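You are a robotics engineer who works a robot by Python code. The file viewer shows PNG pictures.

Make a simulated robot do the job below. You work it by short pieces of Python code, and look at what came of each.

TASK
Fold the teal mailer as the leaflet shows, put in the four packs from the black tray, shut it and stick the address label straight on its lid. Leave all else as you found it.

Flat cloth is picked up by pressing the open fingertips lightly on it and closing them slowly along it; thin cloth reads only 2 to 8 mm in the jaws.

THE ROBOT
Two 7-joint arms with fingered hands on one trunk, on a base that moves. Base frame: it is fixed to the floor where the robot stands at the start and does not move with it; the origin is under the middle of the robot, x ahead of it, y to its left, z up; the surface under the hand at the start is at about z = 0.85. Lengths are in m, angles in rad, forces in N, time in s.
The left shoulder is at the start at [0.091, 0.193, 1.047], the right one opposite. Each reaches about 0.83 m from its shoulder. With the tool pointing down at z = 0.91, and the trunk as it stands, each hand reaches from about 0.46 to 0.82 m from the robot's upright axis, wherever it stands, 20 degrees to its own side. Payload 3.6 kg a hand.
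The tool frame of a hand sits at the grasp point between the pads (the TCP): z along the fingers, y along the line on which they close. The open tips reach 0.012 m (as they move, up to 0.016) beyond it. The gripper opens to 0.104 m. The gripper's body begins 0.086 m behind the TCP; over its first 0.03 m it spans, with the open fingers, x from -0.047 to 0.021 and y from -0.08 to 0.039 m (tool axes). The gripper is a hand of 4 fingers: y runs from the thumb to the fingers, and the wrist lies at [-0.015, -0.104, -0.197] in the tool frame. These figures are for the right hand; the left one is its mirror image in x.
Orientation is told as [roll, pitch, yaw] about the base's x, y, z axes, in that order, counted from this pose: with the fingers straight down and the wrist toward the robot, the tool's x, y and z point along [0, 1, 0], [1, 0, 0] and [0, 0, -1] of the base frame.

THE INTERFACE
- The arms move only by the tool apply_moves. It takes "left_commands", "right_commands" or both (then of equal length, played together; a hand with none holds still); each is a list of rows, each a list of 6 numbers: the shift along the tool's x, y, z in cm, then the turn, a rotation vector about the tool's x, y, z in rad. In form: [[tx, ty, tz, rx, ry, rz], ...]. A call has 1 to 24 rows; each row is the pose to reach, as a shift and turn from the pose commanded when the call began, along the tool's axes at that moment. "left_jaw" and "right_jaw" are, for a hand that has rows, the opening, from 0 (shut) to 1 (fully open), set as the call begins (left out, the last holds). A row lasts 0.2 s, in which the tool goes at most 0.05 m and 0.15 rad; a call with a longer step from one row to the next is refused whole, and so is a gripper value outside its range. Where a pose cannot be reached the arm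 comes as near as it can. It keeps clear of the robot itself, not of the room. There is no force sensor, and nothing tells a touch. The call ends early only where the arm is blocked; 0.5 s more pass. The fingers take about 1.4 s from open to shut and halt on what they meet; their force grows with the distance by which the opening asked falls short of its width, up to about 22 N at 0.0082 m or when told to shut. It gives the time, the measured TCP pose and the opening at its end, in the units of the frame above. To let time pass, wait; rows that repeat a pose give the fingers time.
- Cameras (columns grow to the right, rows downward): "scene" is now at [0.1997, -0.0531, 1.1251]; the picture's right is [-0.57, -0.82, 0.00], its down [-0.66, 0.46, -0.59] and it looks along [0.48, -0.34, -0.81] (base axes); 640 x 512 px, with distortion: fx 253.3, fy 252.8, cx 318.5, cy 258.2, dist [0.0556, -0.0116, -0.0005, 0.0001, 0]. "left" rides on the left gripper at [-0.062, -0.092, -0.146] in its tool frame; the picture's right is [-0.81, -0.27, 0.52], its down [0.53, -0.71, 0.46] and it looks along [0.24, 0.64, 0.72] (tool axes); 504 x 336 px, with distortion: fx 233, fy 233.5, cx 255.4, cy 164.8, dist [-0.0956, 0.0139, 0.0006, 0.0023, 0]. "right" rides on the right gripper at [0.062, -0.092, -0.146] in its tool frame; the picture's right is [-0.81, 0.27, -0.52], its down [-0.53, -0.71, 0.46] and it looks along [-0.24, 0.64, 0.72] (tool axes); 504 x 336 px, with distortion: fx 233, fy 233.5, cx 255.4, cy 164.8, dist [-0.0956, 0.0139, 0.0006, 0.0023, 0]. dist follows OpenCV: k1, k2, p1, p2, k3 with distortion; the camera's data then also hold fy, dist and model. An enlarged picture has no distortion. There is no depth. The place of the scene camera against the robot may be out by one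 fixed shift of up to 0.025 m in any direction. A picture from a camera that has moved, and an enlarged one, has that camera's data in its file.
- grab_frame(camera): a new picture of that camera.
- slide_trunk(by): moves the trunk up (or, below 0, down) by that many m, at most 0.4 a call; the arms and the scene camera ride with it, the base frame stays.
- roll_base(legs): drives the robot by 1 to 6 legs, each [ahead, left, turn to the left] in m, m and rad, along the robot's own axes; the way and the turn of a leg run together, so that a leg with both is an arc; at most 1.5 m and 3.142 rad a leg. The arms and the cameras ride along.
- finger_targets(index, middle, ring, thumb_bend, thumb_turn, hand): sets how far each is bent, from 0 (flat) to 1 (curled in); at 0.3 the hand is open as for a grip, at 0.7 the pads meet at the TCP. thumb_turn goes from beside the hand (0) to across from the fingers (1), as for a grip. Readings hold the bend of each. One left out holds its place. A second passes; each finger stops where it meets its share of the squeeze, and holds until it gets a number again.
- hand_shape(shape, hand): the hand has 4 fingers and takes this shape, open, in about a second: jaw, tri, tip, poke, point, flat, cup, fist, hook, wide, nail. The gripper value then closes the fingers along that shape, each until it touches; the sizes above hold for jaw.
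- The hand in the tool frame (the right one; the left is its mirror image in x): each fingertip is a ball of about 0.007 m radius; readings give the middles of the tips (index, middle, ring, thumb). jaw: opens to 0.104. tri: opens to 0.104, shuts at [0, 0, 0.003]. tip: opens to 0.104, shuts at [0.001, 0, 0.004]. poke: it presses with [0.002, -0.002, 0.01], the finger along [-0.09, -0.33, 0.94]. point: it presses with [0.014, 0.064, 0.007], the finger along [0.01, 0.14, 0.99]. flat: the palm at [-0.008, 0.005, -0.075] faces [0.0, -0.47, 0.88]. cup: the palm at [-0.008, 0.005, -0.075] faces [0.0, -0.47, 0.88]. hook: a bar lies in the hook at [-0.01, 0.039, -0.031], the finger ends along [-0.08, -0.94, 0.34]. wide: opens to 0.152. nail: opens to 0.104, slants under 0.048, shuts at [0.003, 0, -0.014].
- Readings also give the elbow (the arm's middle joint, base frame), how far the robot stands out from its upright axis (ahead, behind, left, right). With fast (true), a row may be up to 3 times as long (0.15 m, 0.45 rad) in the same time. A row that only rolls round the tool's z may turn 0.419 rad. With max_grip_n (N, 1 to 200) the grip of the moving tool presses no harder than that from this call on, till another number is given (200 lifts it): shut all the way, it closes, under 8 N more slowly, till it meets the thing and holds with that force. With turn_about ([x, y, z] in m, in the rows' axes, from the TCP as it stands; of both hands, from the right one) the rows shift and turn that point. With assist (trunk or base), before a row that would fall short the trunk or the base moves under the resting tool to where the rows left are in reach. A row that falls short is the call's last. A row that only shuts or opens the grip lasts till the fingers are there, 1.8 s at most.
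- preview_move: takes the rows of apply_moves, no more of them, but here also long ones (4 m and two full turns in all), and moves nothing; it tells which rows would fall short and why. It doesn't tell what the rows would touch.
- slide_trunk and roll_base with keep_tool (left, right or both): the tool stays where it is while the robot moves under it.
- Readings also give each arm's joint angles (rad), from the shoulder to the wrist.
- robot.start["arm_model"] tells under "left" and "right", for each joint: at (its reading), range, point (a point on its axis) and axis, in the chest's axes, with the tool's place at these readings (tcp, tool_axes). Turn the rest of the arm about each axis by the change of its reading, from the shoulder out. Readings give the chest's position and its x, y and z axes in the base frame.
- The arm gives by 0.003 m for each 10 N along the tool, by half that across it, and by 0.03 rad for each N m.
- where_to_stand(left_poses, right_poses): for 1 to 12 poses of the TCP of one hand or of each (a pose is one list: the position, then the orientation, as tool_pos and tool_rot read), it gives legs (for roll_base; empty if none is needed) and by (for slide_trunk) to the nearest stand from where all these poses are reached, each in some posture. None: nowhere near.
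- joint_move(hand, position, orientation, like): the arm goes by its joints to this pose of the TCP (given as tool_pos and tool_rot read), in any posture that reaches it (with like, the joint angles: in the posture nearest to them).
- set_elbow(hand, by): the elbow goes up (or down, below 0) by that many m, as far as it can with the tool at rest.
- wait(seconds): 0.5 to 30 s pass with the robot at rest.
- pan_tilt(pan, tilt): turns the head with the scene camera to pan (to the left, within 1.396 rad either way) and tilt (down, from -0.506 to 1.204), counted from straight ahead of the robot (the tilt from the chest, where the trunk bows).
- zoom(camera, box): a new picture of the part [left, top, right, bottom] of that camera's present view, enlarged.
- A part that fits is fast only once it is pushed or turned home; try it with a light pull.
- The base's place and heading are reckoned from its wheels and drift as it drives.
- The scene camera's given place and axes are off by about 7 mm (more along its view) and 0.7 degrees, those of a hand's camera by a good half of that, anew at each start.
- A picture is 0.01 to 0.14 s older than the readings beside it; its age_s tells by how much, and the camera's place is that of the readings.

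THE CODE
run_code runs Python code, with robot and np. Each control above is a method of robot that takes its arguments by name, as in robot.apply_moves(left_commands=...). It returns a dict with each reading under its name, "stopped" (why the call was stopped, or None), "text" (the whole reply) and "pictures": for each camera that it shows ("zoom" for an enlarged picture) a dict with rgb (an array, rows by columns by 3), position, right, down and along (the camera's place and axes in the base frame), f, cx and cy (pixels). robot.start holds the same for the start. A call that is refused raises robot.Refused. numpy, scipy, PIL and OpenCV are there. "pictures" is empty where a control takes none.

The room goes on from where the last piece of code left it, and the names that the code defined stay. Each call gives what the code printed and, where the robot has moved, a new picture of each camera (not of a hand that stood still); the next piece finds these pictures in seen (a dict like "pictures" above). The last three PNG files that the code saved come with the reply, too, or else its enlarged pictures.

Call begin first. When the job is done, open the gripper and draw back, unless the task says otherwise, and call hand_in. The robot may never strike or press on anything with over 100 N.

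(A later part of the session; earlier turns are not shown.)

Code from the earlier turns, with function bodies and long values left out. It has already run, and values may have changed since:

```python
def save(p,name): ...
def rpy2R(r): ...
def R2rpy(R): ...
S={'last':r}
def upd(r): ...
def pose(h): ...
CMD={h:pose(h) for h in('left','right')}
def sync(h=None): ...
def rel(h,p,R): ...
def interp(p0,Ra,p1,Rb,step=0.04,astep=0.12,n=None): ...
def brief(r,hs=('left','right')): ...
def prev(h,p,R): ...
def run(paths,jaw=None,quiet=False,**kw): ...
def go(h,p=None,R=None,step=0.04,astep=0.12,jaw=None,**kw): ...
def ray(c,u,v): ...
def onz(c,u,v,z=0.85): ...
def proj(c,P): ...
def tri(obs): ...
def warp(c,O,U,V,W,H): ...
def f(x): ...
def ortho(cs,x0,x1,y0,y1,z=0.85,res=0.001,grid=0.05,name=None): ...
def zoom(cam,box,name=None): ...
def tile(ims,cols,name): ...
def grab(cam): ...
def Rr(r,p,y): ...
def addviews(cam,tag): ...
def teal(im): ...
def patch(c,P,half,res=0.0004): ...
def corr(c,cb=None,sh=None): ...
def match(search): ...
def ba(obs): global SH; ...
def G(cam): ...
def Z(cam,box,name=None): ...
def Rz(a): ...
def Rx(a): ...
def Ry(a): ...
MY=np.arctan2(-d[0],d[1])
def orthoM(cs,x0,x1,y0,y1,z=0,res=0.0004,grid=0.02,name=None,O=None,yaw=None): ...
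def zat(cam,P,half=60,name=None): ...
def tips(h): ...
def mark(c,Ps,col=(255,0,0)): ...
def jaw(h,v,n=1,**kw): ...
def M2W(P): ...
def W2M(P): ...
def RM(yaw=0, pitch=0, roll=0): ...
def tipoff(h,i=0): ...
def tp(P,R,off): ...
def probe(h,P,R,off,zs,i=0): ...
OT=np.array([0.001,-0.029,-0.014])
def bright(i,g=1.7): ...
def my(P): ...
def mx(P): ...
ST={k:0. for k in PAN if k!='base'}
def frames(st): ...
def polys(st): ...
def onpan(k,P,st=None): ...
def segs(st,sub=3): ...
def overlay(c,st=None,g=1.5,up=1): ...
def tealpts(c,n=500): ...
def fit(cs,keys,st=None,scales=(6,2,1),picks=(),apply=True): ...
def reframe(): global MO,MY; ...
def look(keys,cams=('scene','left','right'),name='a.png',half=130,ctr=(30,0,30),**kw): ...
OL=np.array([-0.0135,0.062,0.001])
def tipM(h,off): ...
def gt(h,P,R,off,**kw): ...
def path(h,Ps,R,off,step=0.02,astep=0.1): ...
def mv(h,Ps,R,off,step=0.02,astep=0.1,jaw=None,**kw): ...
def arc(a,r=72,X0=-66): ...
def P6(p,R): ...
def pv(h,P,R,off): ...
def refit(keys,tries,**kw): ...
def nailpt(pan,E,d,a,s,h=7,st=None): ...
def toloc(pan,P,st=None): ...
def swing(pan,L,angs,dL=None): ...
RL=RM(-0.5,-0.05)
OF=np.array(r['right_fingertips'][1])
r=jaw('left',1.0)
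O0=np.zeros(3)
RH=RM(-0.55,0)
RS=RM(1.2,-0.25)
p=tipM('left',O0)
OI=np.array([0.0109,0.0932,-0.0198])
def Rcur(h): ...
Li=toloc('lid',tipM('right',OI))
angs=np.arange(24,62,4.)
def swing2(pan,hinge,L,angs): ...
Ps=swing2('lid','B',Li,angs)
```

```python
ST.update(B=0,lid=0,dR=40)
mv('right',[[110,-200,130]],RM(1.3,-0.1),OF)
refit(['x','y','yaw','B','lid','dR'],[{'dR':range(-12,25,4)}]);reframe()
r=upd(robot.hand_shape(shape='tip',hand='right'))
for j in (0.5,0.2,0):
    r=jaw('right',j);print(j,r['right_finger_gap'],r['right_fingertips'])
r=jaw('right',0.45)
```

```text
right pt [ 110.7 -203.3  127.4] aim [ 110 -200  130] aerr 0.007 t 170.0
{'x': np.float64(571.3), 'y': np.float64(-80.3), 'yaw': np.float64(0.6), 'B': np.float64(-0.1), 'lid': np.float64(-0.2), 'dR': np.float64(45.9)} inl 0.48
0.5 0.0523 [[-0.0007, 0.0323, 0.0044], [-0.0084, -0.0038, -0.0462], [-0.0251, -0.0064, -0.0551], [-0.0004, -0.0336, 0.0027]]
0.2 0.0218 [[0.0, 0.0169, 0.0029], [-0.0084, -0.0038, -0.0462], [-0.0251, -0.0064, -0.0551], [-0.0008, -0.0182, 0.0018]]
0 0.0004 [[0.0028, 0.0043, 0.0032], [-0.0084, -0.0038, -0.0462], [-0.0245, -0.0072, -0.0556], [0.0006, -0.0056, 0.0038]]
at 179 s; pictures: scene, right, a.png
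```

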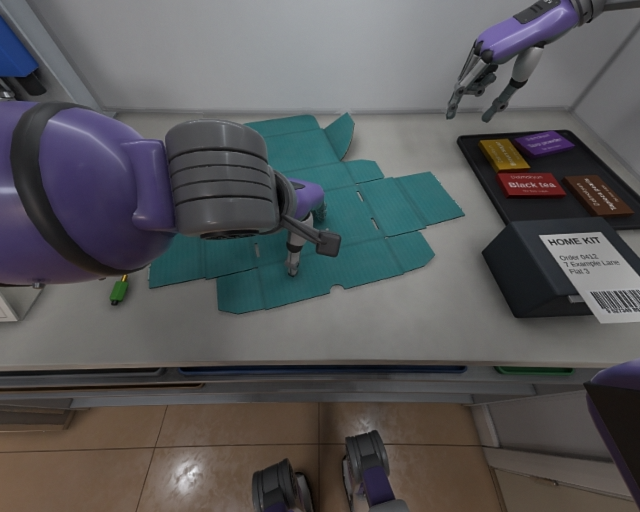

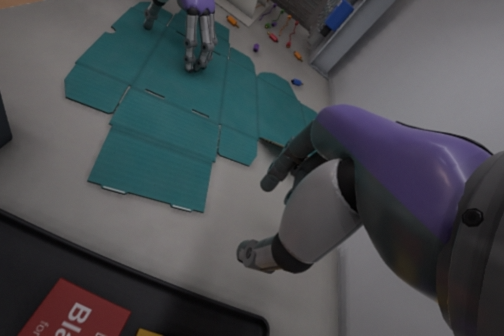

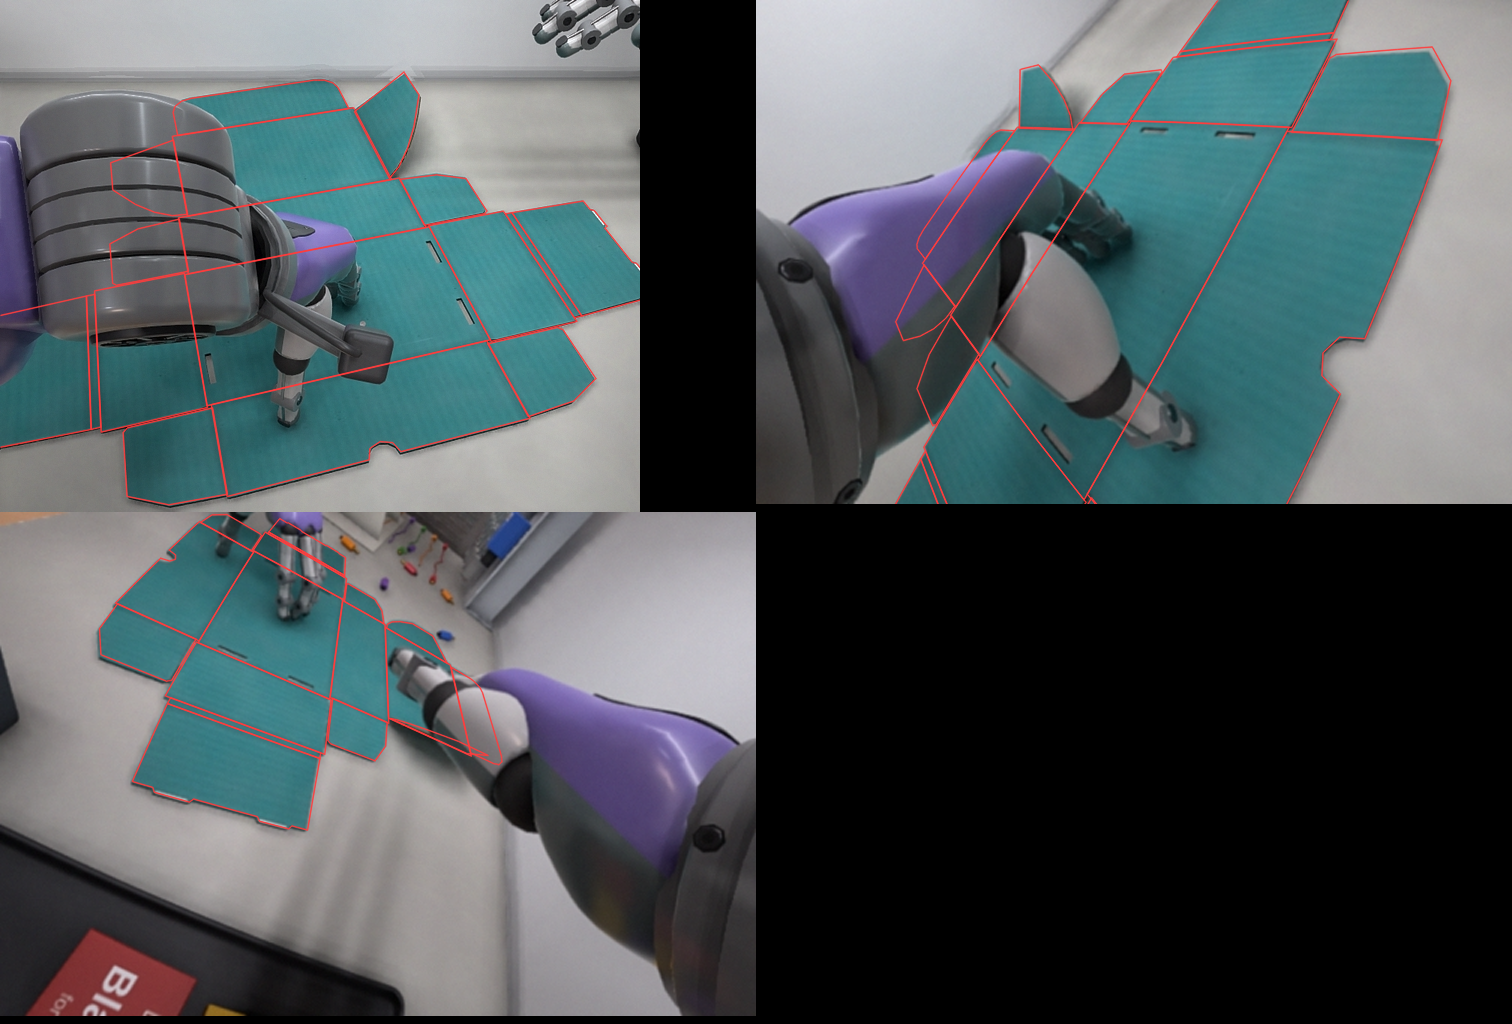

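```python
def RW(pan,st=None,**kw):
    s=dict(st or ST);s.update(kw);return frames(s)[pan][0]
def PM(pan,L,st=None,**kw):
    s=dict(st or ST);s.update(kw);return onpan(pan,L,s)
def Rflap(rho): 
    r_=np.radians(rho);return np.array([[-np.cos(r_),np.sin(r_),0],[0,0,1],[np.sin(r_),np.cos(r_),0]]).T
LP=np.array([207,-143,-1.]);OP=np.array([0.001,0,0.002])
def pvs(h,poses):
    t=robot.preview_move(**{h+'_commands':[rel(h,*q) for q in poses]})['text'].split('\n');return ' | '.join(x for x in t if 'fingertips' not in x)
def st1(B,phi=72,lid=0):
    rho=38-0.8*B
    return PM('dR',LP,B=B,dR=phi,lid=lid),RW('dR',B=B,dR=phi,lid=lid)@Rflap(rho)
P0=PM('dR',LP,dR=52);R_0=st1(0)[1]
print(P0,pvs('right',[tp(P0,R_0,OP)]+[tp(*st1(B),OP) for B in range(0,121,15)]))
for B in range(0,121,30):
    p,R=tp(*st1(B),OP);print(B,W2M(p).round(),'wrist',W2M(p+R@[-0.015,-0.104,-0.197]).round(),'cam',W2M(p+R@[0.062,-0.092,-0.146]).round())
```

```text
[ 207.2345 -125.1283   35.7632] every row is in reach
0 [ 207. -112.   46.] wrist [  97. -261.  170.] cam [  68. -223.   91.]
30 [ 165. -112.  111.] wrist [  60. -271.  227.] cam [  37. -238.  143.]
60 [  97. -111.  146.] wrist [  -8. -269.  263.] cam [ -23. -247.  174.]
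90 [  21. -111.  143.] wrist [ -94. -258.  265.] cam [ -99. -247.  173.]
120 [ -44. -111.  102.] wrist [-179. -238.  226.] cam [-172. -239.  133.]
at 181 s; pictures: scene
```

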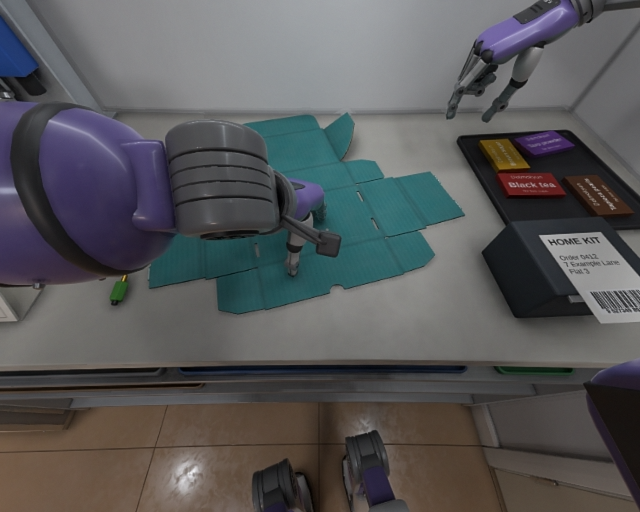

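```python
zt=Rz(-MY)@R_0[:,2]
mv('right',[P0-70*zt+[0,0,20],P0-40*zt,P0],R_0,OP,step=0.015)
a=zat('scene',M2W(P0),50);b=zat('right',M2W(P0),70)
r=mv('right',[P0],R_0,OP,jaw=0.15)
r=mv('right',[PM('dR',LP,dR=62),st1(0)[0]],R_0,OP,step=0.005)
r=jaw('right',0,max_grip_n=10);print(r['right_finger_gap'],r['right_fingertips'])
c=zat('scene',M2W(P0),50);d_=zat('right',M2W(P0),70)
tile([bright(i) for i in(a,b,c,d_)],2,'a.png')
```

```text
right pt [ 207.7 -125.3   34.2] aim [ 207.2 -125.1   35.8] aerr 0.004 t 187.7
right pt [ 207.5 -125.4   34.4] aim [ 207.2 -125.1   35.8] aerr 0.004 t 189.5
right pt [ 207.6 -112.4   42. ] aim [ 207.  -110.9   43.9] aerr 0.004 t 191.0
0.0052 [[0.0031, 0.0016, 0.0036], [-0.0087, -0.0034, -0.0553], [-0.025, -0.0062, -0.0636], [0.0007, -0.0123, 0.0016]]
at 193 s; pictures: scene, right, a.png
```

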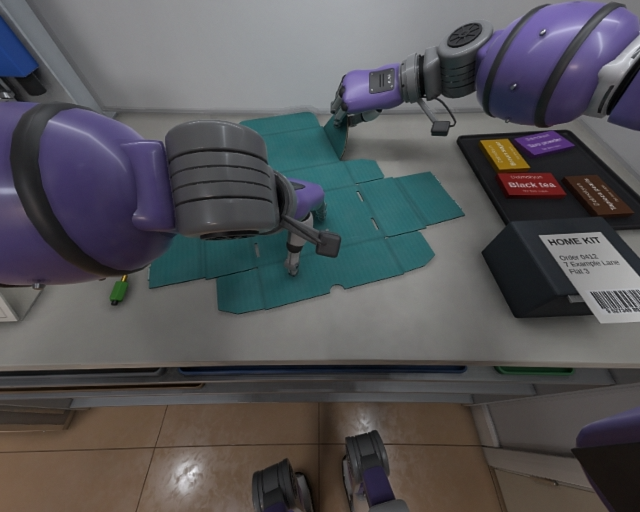

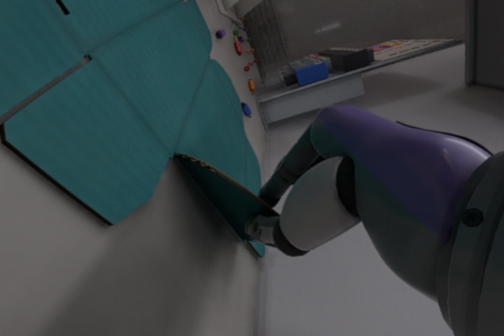

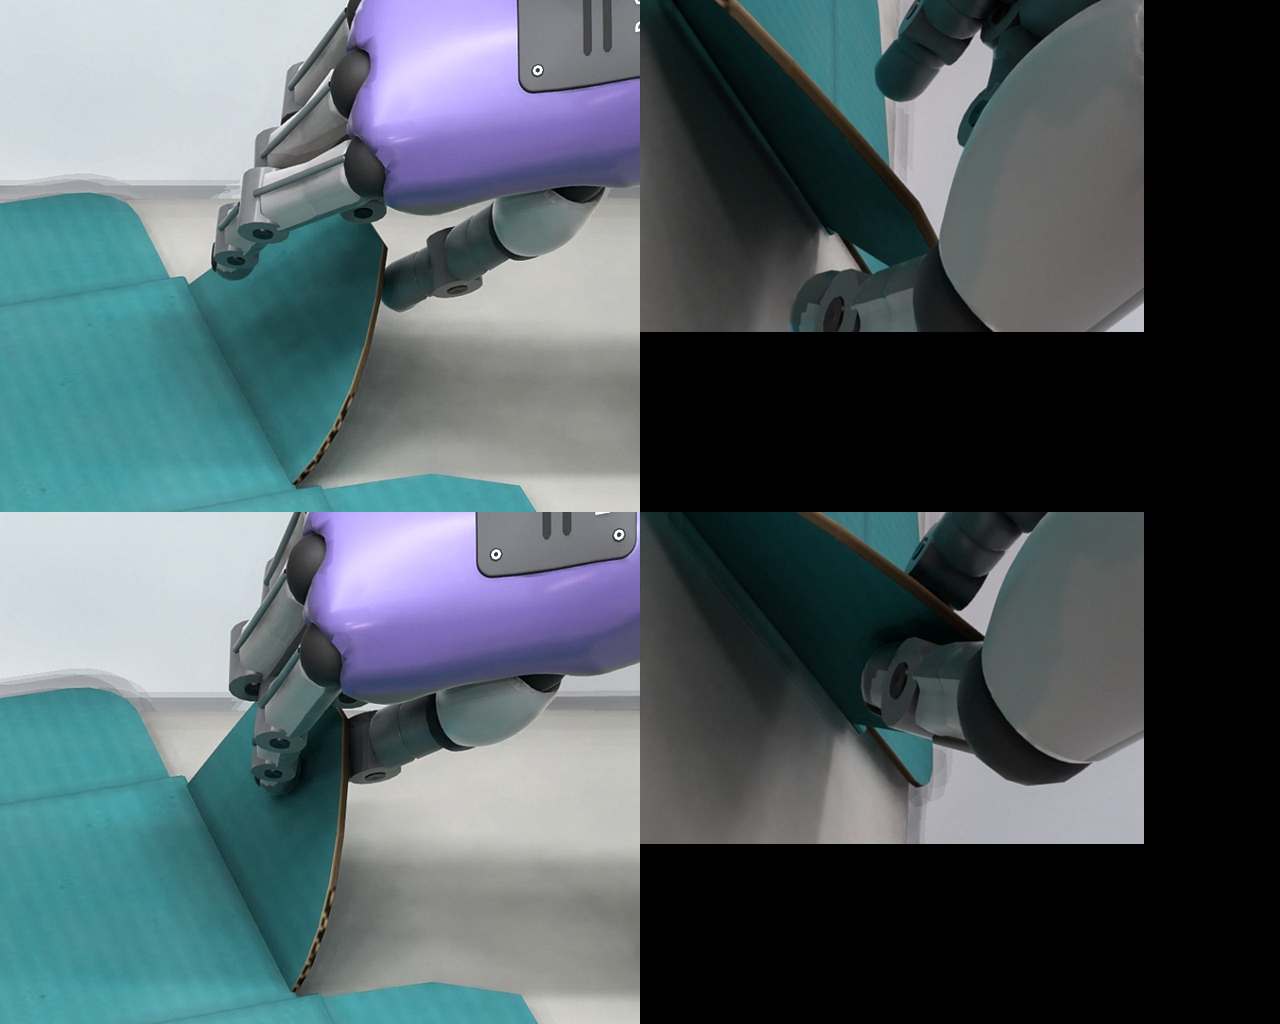

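```python
OP=np.array([0.002,-0.005,0.003])
ST['dR']=66
LP=toloc('dR',tipM('right',OP));print(LP)
def st1(B,phi=66):
    rho=38-0.8*B;lid=min(8,B*0.35)
    return PM('dR',LP,B=B,dR=phi,lid=lid),RW('dR',B=B,dR=phi+6,lid=lid*0)@Rflap(rho)
sts=[st1(B) for B in np.arange(3,61,3.)]
mv('right',[s[0] for s in sts],[s[1] for s in sts],OP,step=0.012)
ST.update(B=60,lid=8)
upd(robot.pan_tilt(pan=-0.25,tilt=0.75))
refit(['x','y','yaw','B','lid','dR','tuck'],[{'B':range(-12,13,4),'lid':range(-12,13,4)}])
```

```text
[ 206.5862 -142.3685   -1.0377]
right pt [  91.6 -116.6  140. ] aim [  89.  -115.2  141.4] aerr 0.007 t 199.5
{'x': np.float64(569.8), 'y': np.float64(-80.7), 'yaw': np.float64(-0.1), 'B': np.float64(56.3), 'lid': np.float64(12.3), 'dR': np.float64(62.6), 'tuck': np.float64(1.7)} inl 0.41
at 201 s; pictures: scene, right, a.png
```

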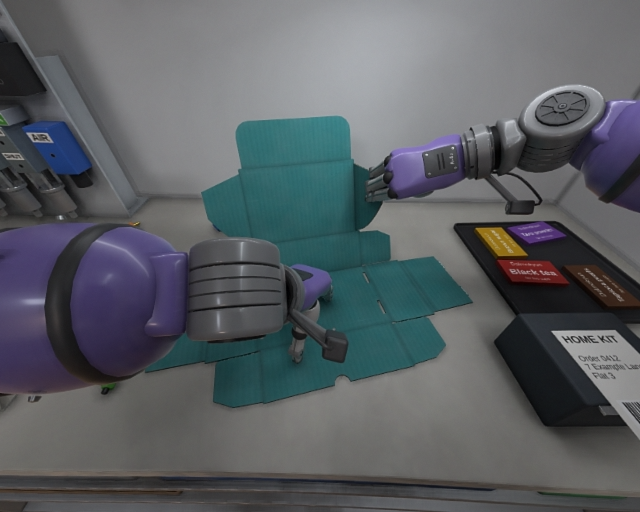

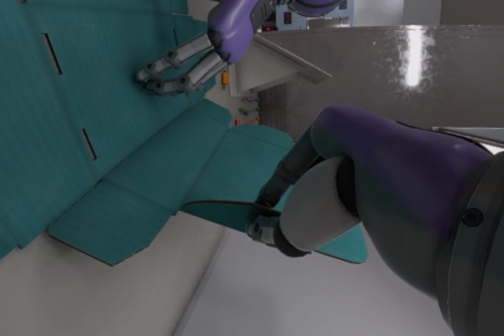

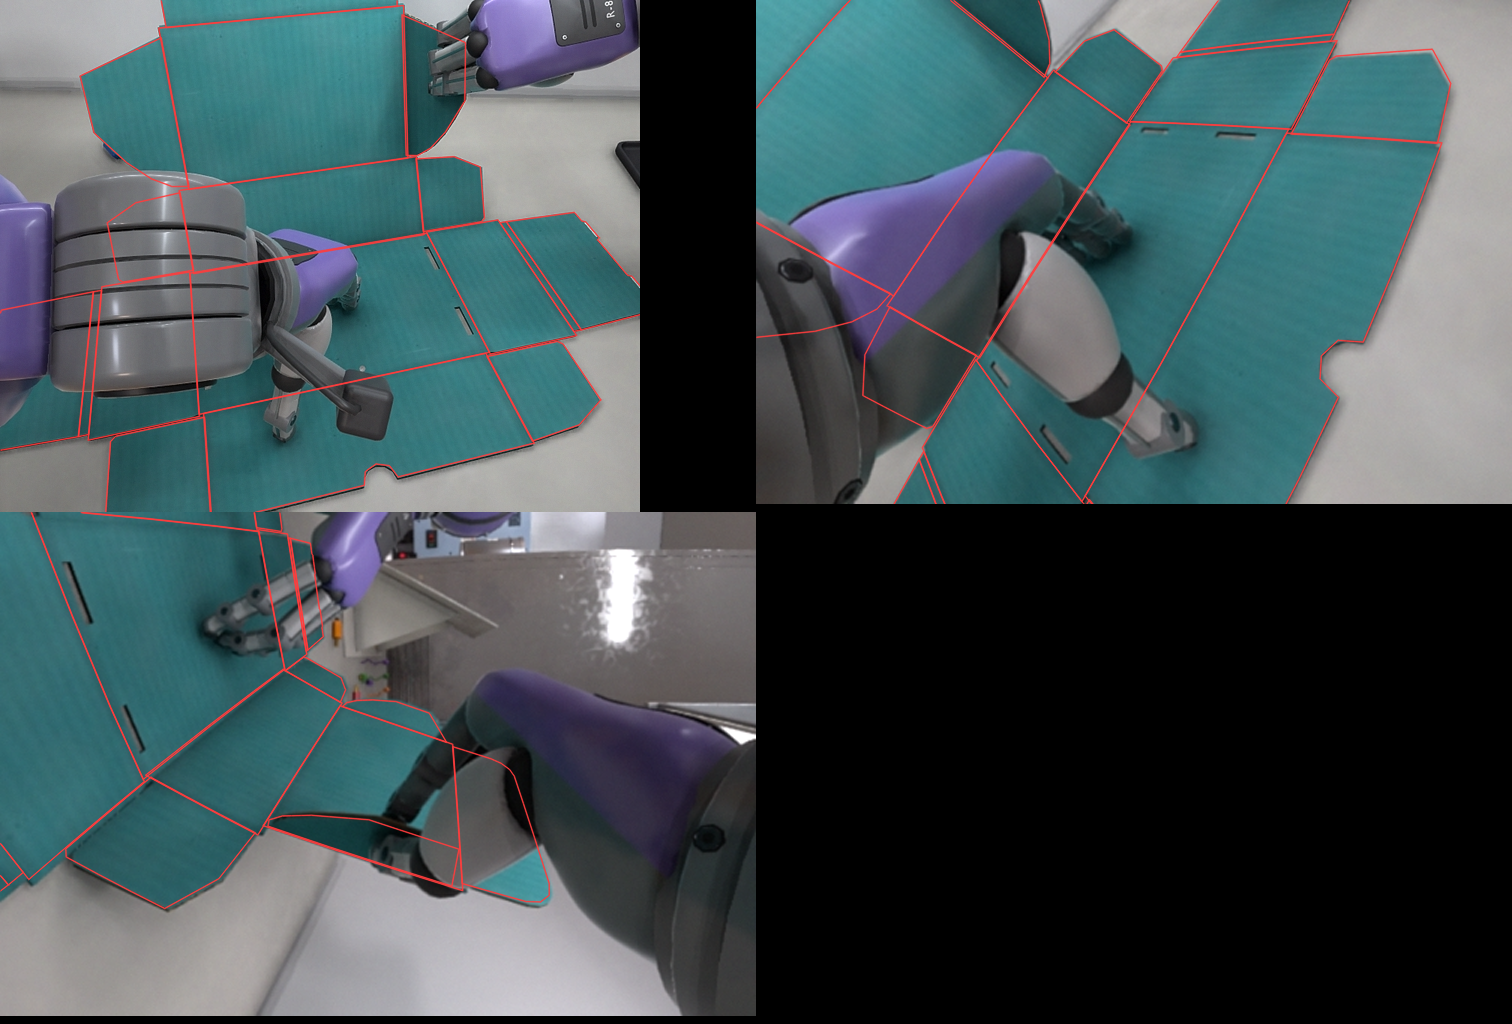

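```python
reframe()
sts=[st1(B) for B in np.arange(63,109,3.)]
mv('right',[s[0] for s in sts],[s[1] for s in sts],OP,step=0.012)
ST.update(B=104,lid=12)
refit(['x','y','yaw','B','lid','dR','ry'],[{'B':range(-12,13,4),'lid':range(-12,13,4)}])
brief(S['last'])
```

```text
right pt [ -23.  -115.5  109.5] aim [ -23.8 -115.2  111.6] aerr 0.003 t 206.5
{'x': np.float64(570.4), 'y': np.float64(-81.3), 'yaw': np.float64(0.1), 'B': np.float64(107.0), 'lid': np.float64(9.8), 'dR': np.float64(64.5), 'ry': np.float64(-0.7)} inl 0.41
left pos [ 0.523  -0.0585  0.8645] rot [ 0.005 -0.021 -0.605] gap 0.0911 elbow [0.4567, 0.3026, 1.0542] q [1.963, 0.452, -1.571, 2.18, 0.789, -1.321, 1.187]
right pos [ 0.5435 -0.1916  0.9628] rot [-1.026  0.093  1.869] gap 0.0005 elbow [0.1899, -0.5045, 1.102] q [-0.826, 1.534, 1.325, 2.36, 1.955, -0.497, -1.798]
at 207 s; pictures: scene, right, a.png
```

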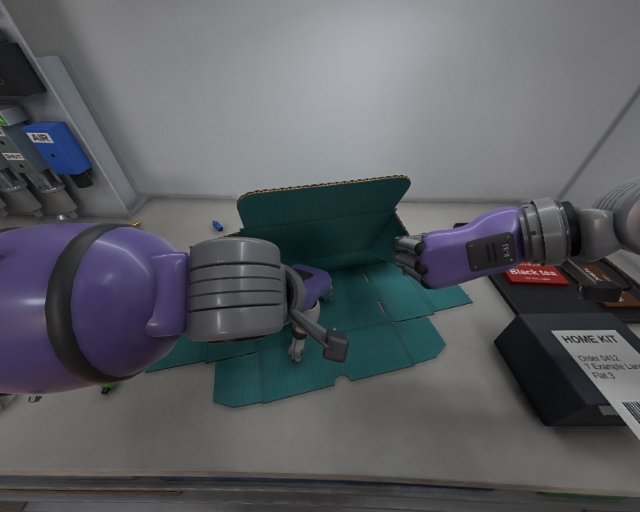

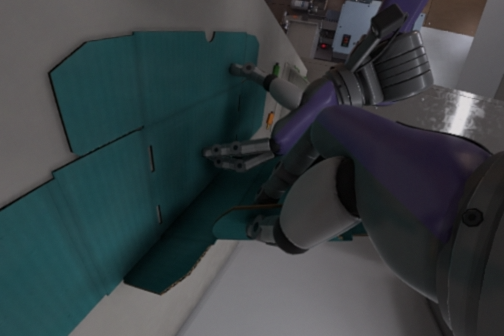

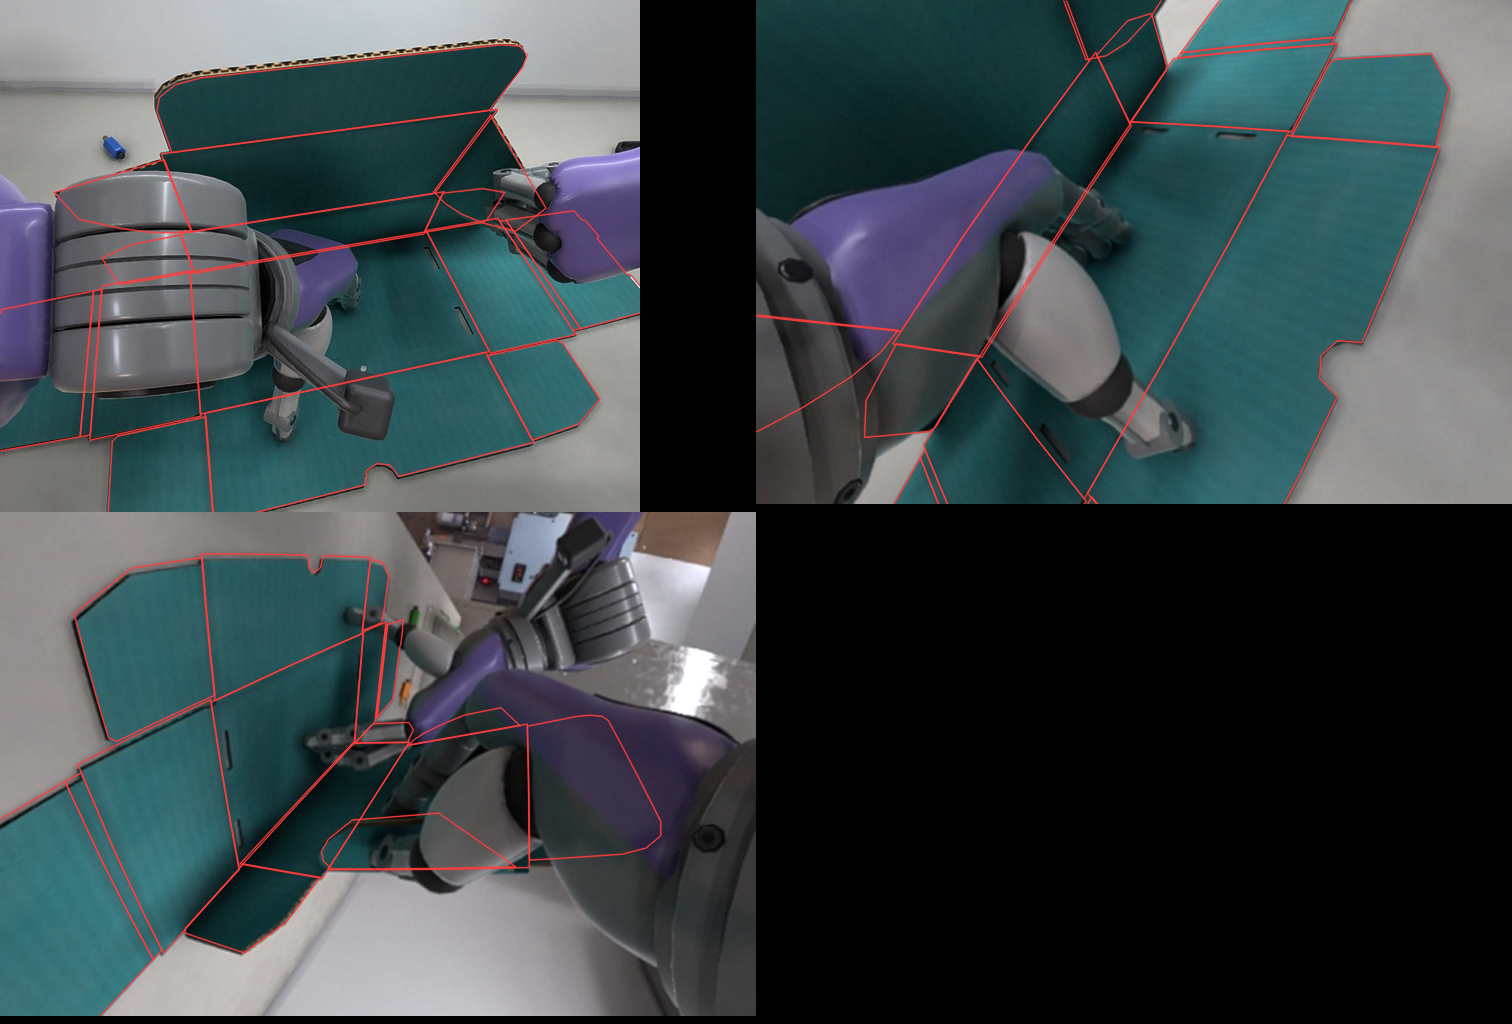

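```python
reframe()
sts=[st1(B) for B in np.arange(111,122,2.)]
mv('right',[s[0] for s in sts],[s[1] for s in sts],OP,step=0.012)
ST.update(B=119,lid=10)
refit(['x','y','yaw','B','lid','dR','ry','tuck'],[{'B':range(-8,9,4),'lid':range(-8,9,4)}])
```

```text
right pt [ -46.4 -114.5   88.3] aim [ -47.8 -115.2   87.9] aerr 0.007 t 210.4
{'x': np.float64(570.0), 'y': np.float64(-80.6), 'yaw': np.float64(0.1), 'B': np.float64(122.7), 'lid': np.float64(5.9), 'dR': np.float64(60.5), 'ry': np.float64(-0.1), 'tuck': np.float64(-2.7)} inl 0.36
at 211 s; pictures: scene, right, a.png
```

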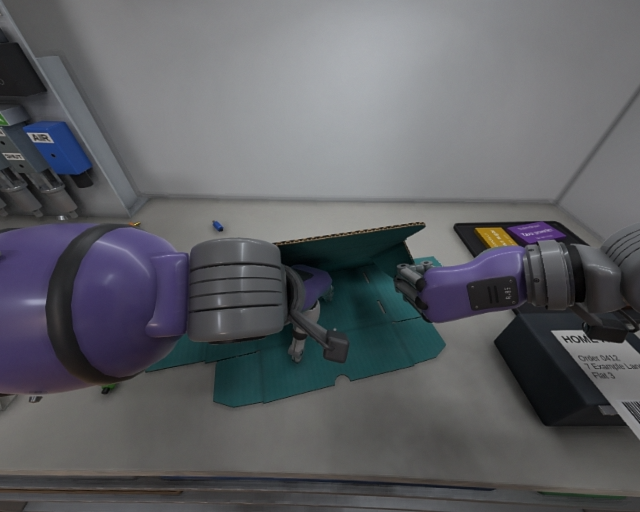

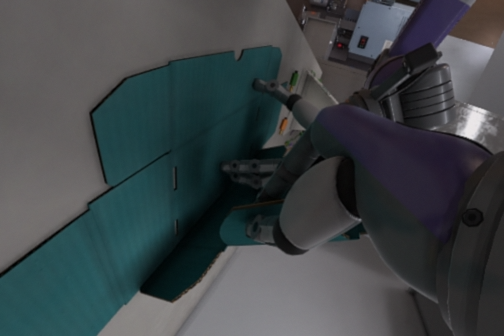

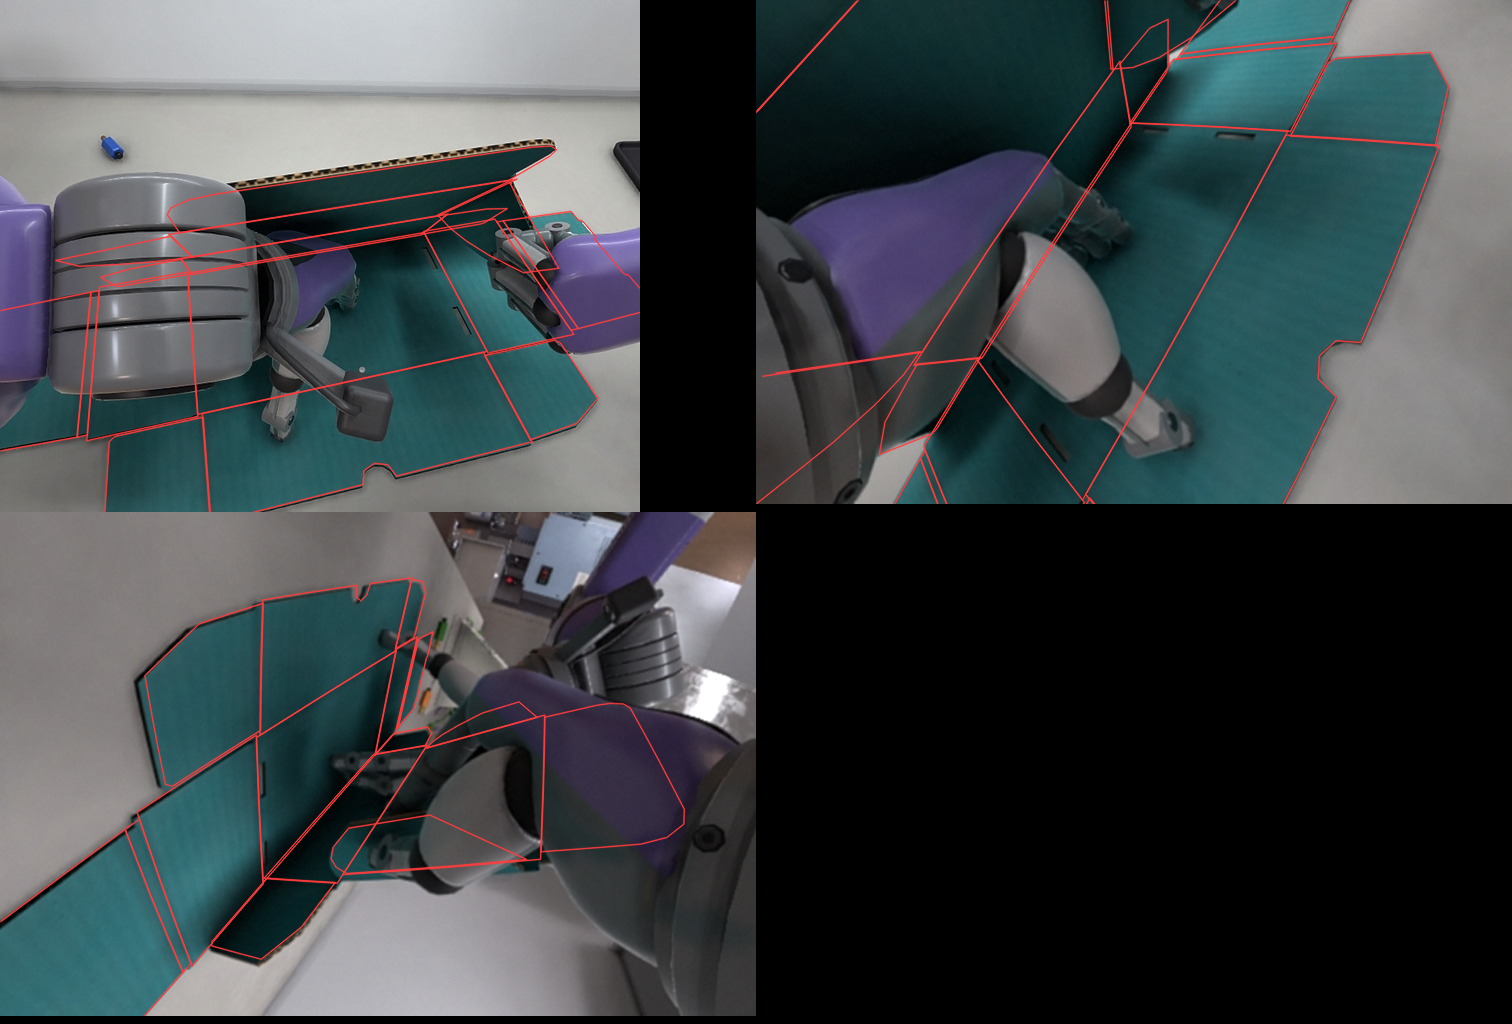

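```python
def st2(B,lid,phi=62):
    return PM('dR',LP,B=B,dR=phi,lid=lid),RW('dR',B=B,dR=72,lid=0)@Rflap(38-0.8*B)
sts=[st2(B,l) for B,l in zip(np.linspace(118,91,9),np.linspace(7,1,9))]
mv('right',[s[0] for s in sts],[s[1] for s in sts],OP,step=0.012)
r=jaw('right',0.55,n=2,max_grip_n=200)
p=tipM('right',OP);zt=Rz(-MY)@Rcur('right')[:,2]
mv('right',[p-40*zt+[-10,-10,0],p-70*zt+[-10,-40,10]],Rcur('right'),OP,step=0.015)
ST.update(B=90,lid=0,dR=46,tuck=0,ry=0)
refit(['x','y','yaw','B','lid','dR','tuck'],[{'B':range(-12,13,4),'lid':range(-8,9,4)}])
```

```text
right pt [  22.  -118.3  137. ] aim [  21.5 -117.3  139. ] aerr 0.004 t 214.9
right pt [ -44.3 -176.2  185.9] aim [ -44.  -175.2  187.9] aerr 0.006 t 218.7
{'x': np.float64(569.5), 'y': np.float64(-80.7), 'yaw': np.float64(-0.0), 'B': np.float64(89.8), 'lid': np.float64(3.8), 'dR': np.float64(47.0), 'tuck': np.float64(-0.3)} inl 0.41
at 219 s; pictures: scene, right, a.png
```

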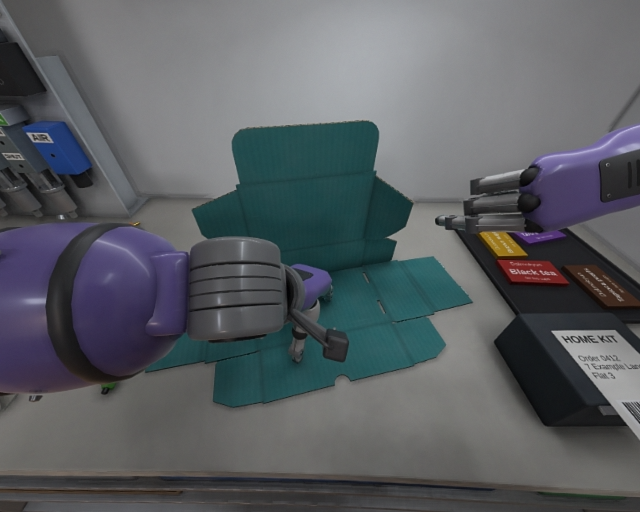

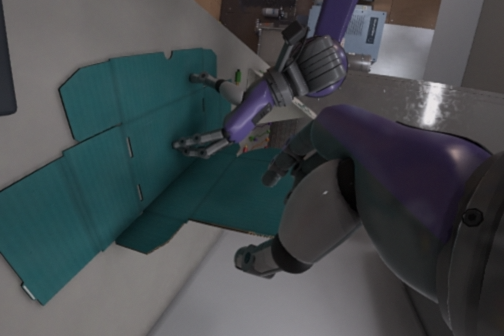

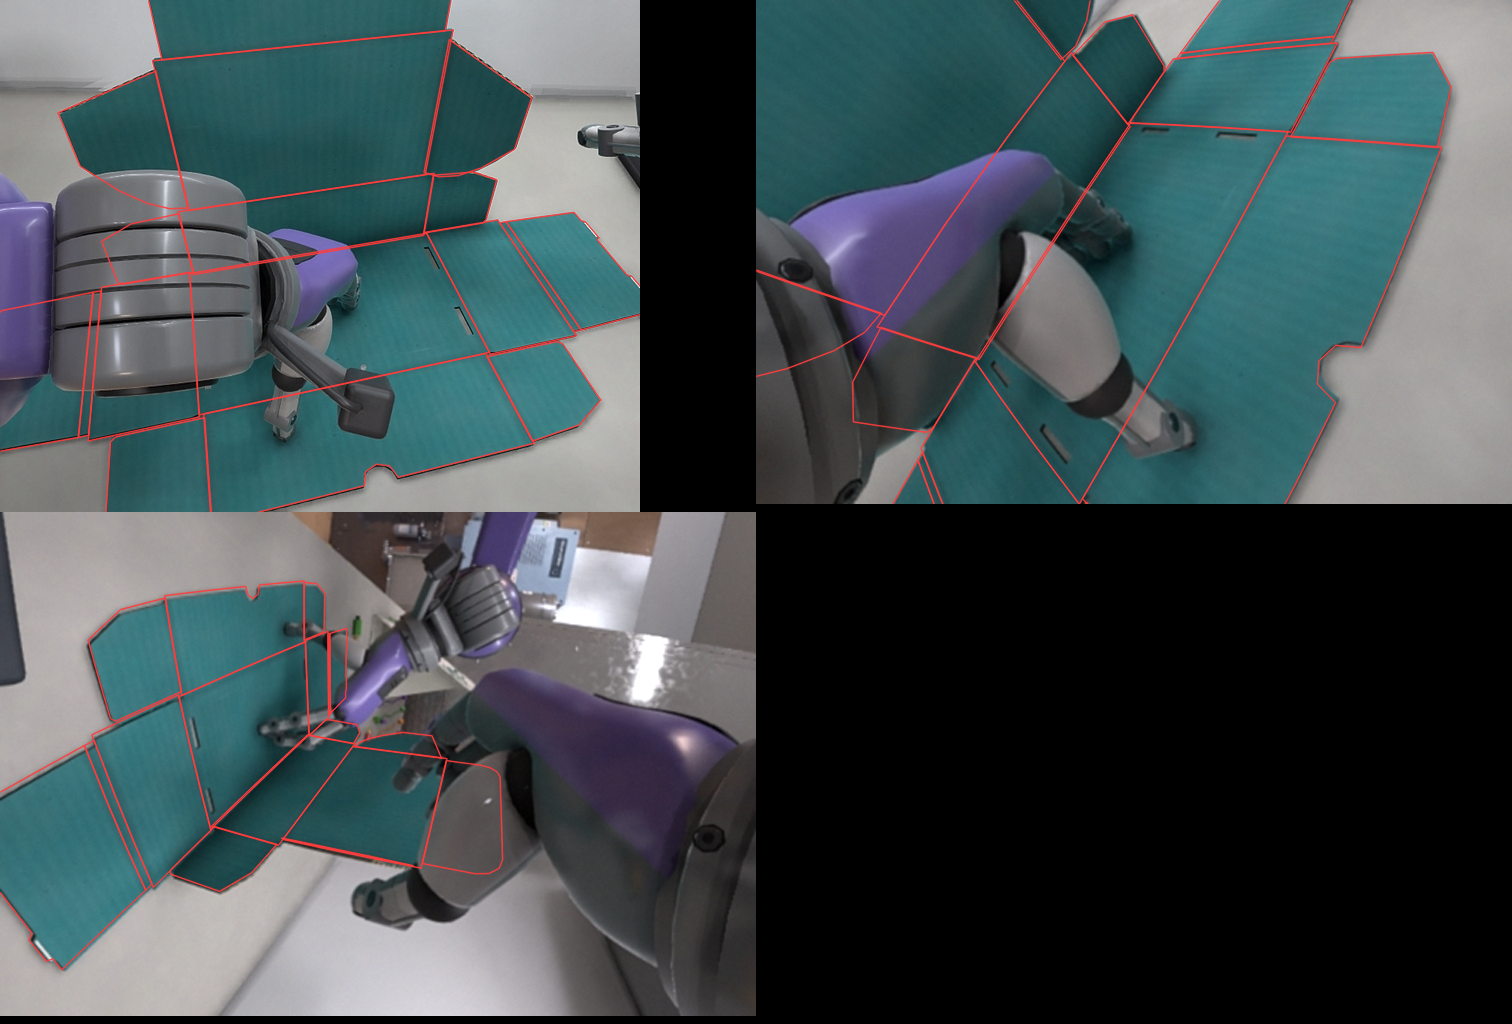

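```python
reframe()
p=tipM('left',O0)
mv('left',[p+[0,0,25],p+[-10,10,70]],RH,O0)
mv('right',[[-90,-170,150]],RM(0.7,0),OP)
r=upd(robot.slide_trunk(by=0.11,keep_tool='both'));print(r['stopped'],r['chest position']);sync()
upd(robot.pan_tilt(pan=-0.25,tilt=0.95))
RH=RM(-1.42,0)
print(pv('left',[5,50,8],RH,O0))
mv('left',[[-15,50,80],[5,50,60]],RH,O0,jaw=0.7)
def thumbhook(h):
    upd(robot.hand_shape(shape='nail',hand=h));jaw(h,0.42);r=upd(robot.finger_targets(index=0.92,hand=h));r=upd(robot.wait(seconds=0.5));print(r[h+'_fingertips'])
thumbhook('right')
ST['F']=24
refit(['x','y','yaw','F','B','lid','dR'],[{'F':range(-12,13,4)}]);reframe()
for yaw in (0.1,0.3,0.5): print(pv('right',[-150,-70,8],RM(yaw),OT))
```

```text
left pt [-56.2  32.9  77. ] aim [-56.9  33.8  78. ] aerr 0.008 t 222.4
right pt [ -90.1 -170.9  148.7] aim [ -90 -170  150] aerr 0.003 t 226.7
None [0.1289, -0.0004, 1.2209]
every row is in reach
left pt [ 6.1 49.9 60.4] aim [ 5 50 60] aerr 0.005 t 232.8
[[0.0048, -0.0061, -0.0345], [-0.0092, -0.0038, -0.0473], [-0.0251, -0.0065, -0.0559], [0.0013, -0.0288, -0.0156]]
{'x': np.float64(570.1), 'y': np.float64(-80.9), 'yaw': np.float64(-0.2), 'F': np.float64(2.8), 'B': np.float64(90.3), 'lid': np.float64(3.1), 'dR': np.float64(46.3)} inl 0.45
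every row is in reach
every row is in reach
every row is in reach
at 237 s; pictures: scene, right, left, a.png
```

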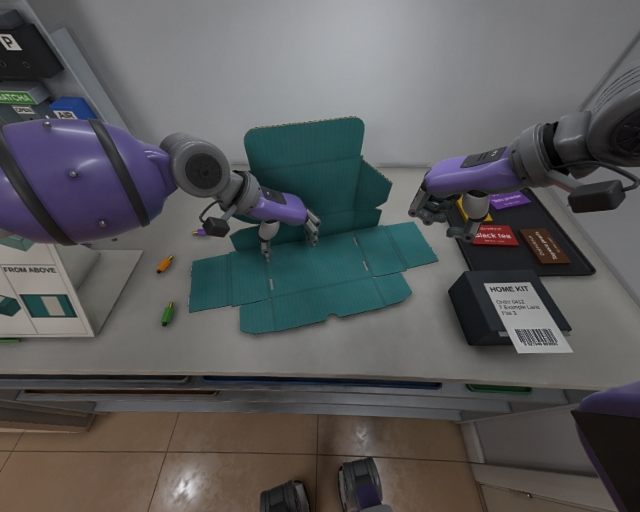

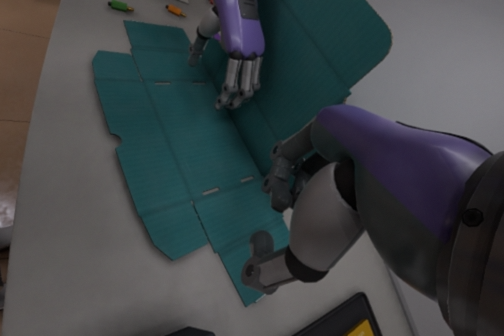

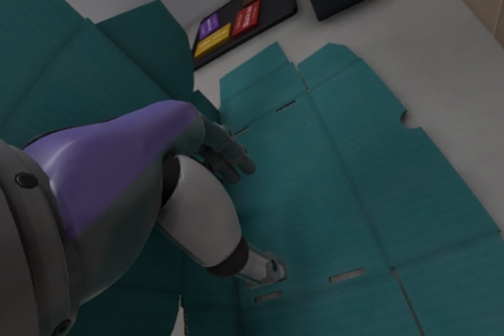

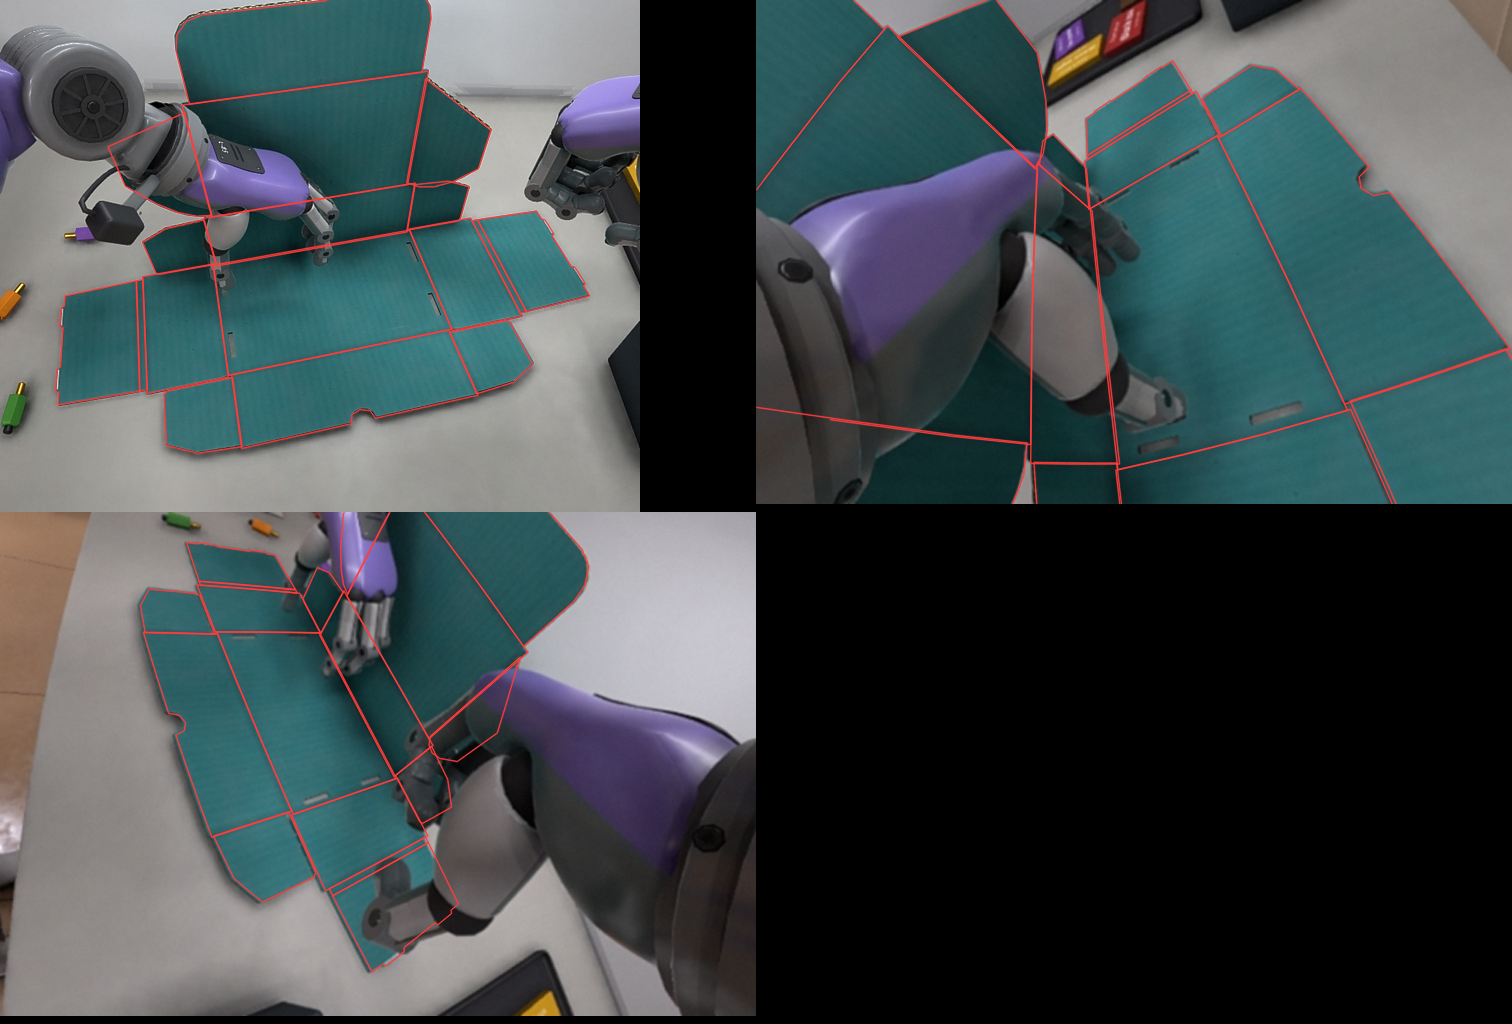

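```python
mv('left',[[5,50,20],[5,50,7]],RH,O0,step=0.012)
print(W2M(tips('left')).round(1))
RF=RM(0.2,0)
E=np.array([-138,-35,0.]);d=np.array([1.,0,0])
mv('right',[[-155,-60,90],E-14*d+[0,0,30],E-14*d+[0,0,12],E-14*d+[0,0,3]],RF,OT,step=0.015)
ims=[]
for P in (E-5*d+[0,0,3],E-0*d+[0,0,4],E+1*d+[0,0,9],E+1.5*d+[0,0,14],E+2*d+[0,0,19]):
    mv('right',[P],RF,OT,step=0.005)
    ims.append(zat('right',M2W(E+[0,0,5]),60))
tile([bright(i) for i in ims],3,'b.png')
ST['F']=8
look(['x','y','yaw','F'])
```

```text
left pt [ 6.5 47.3 14.2] aim [ 5 50  7] aerr 0.006 t 238.8
[[ 6.6  4.7 10.5]
 [23.6  7.7 11.1]
 [39.7  7.6 14.3]
 [-0.9 91.2 11.8]]
right pt [-130.5 -119.7  126.2] aim [-152.  -35.    3.] aerr 0.240 t 241.2
right pt [-121.6 -119.1  125.6] aim [-143.  -35.    3.] aerr 0.240 t 242.1
right pt [-116.1 -117.9  127.3] aim [-138.  -35.    4.] aerr 0.240 t 243.0
right pt [-117.  -117.2  132.2] aim [-137.  -35.    9.] aerr 0.240 t 243.7
right pt [-115.9 -116.7  136.4] aim [-136.5  -35.    14. ] aerr 0.240 t 244.5
right pt [-114.7 -117.7  142.4] aim [-136.  -35.   19.] aerr 0.240 t 245.3
{'x': np.float64(570.2), 'y': np.float64(-81.2), 'yaw': np.float64(-0.1), 'F': np.float64(2.3)} inl 0.37
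at 245 s; pictures: scene, right, left, b.png, a.png
```

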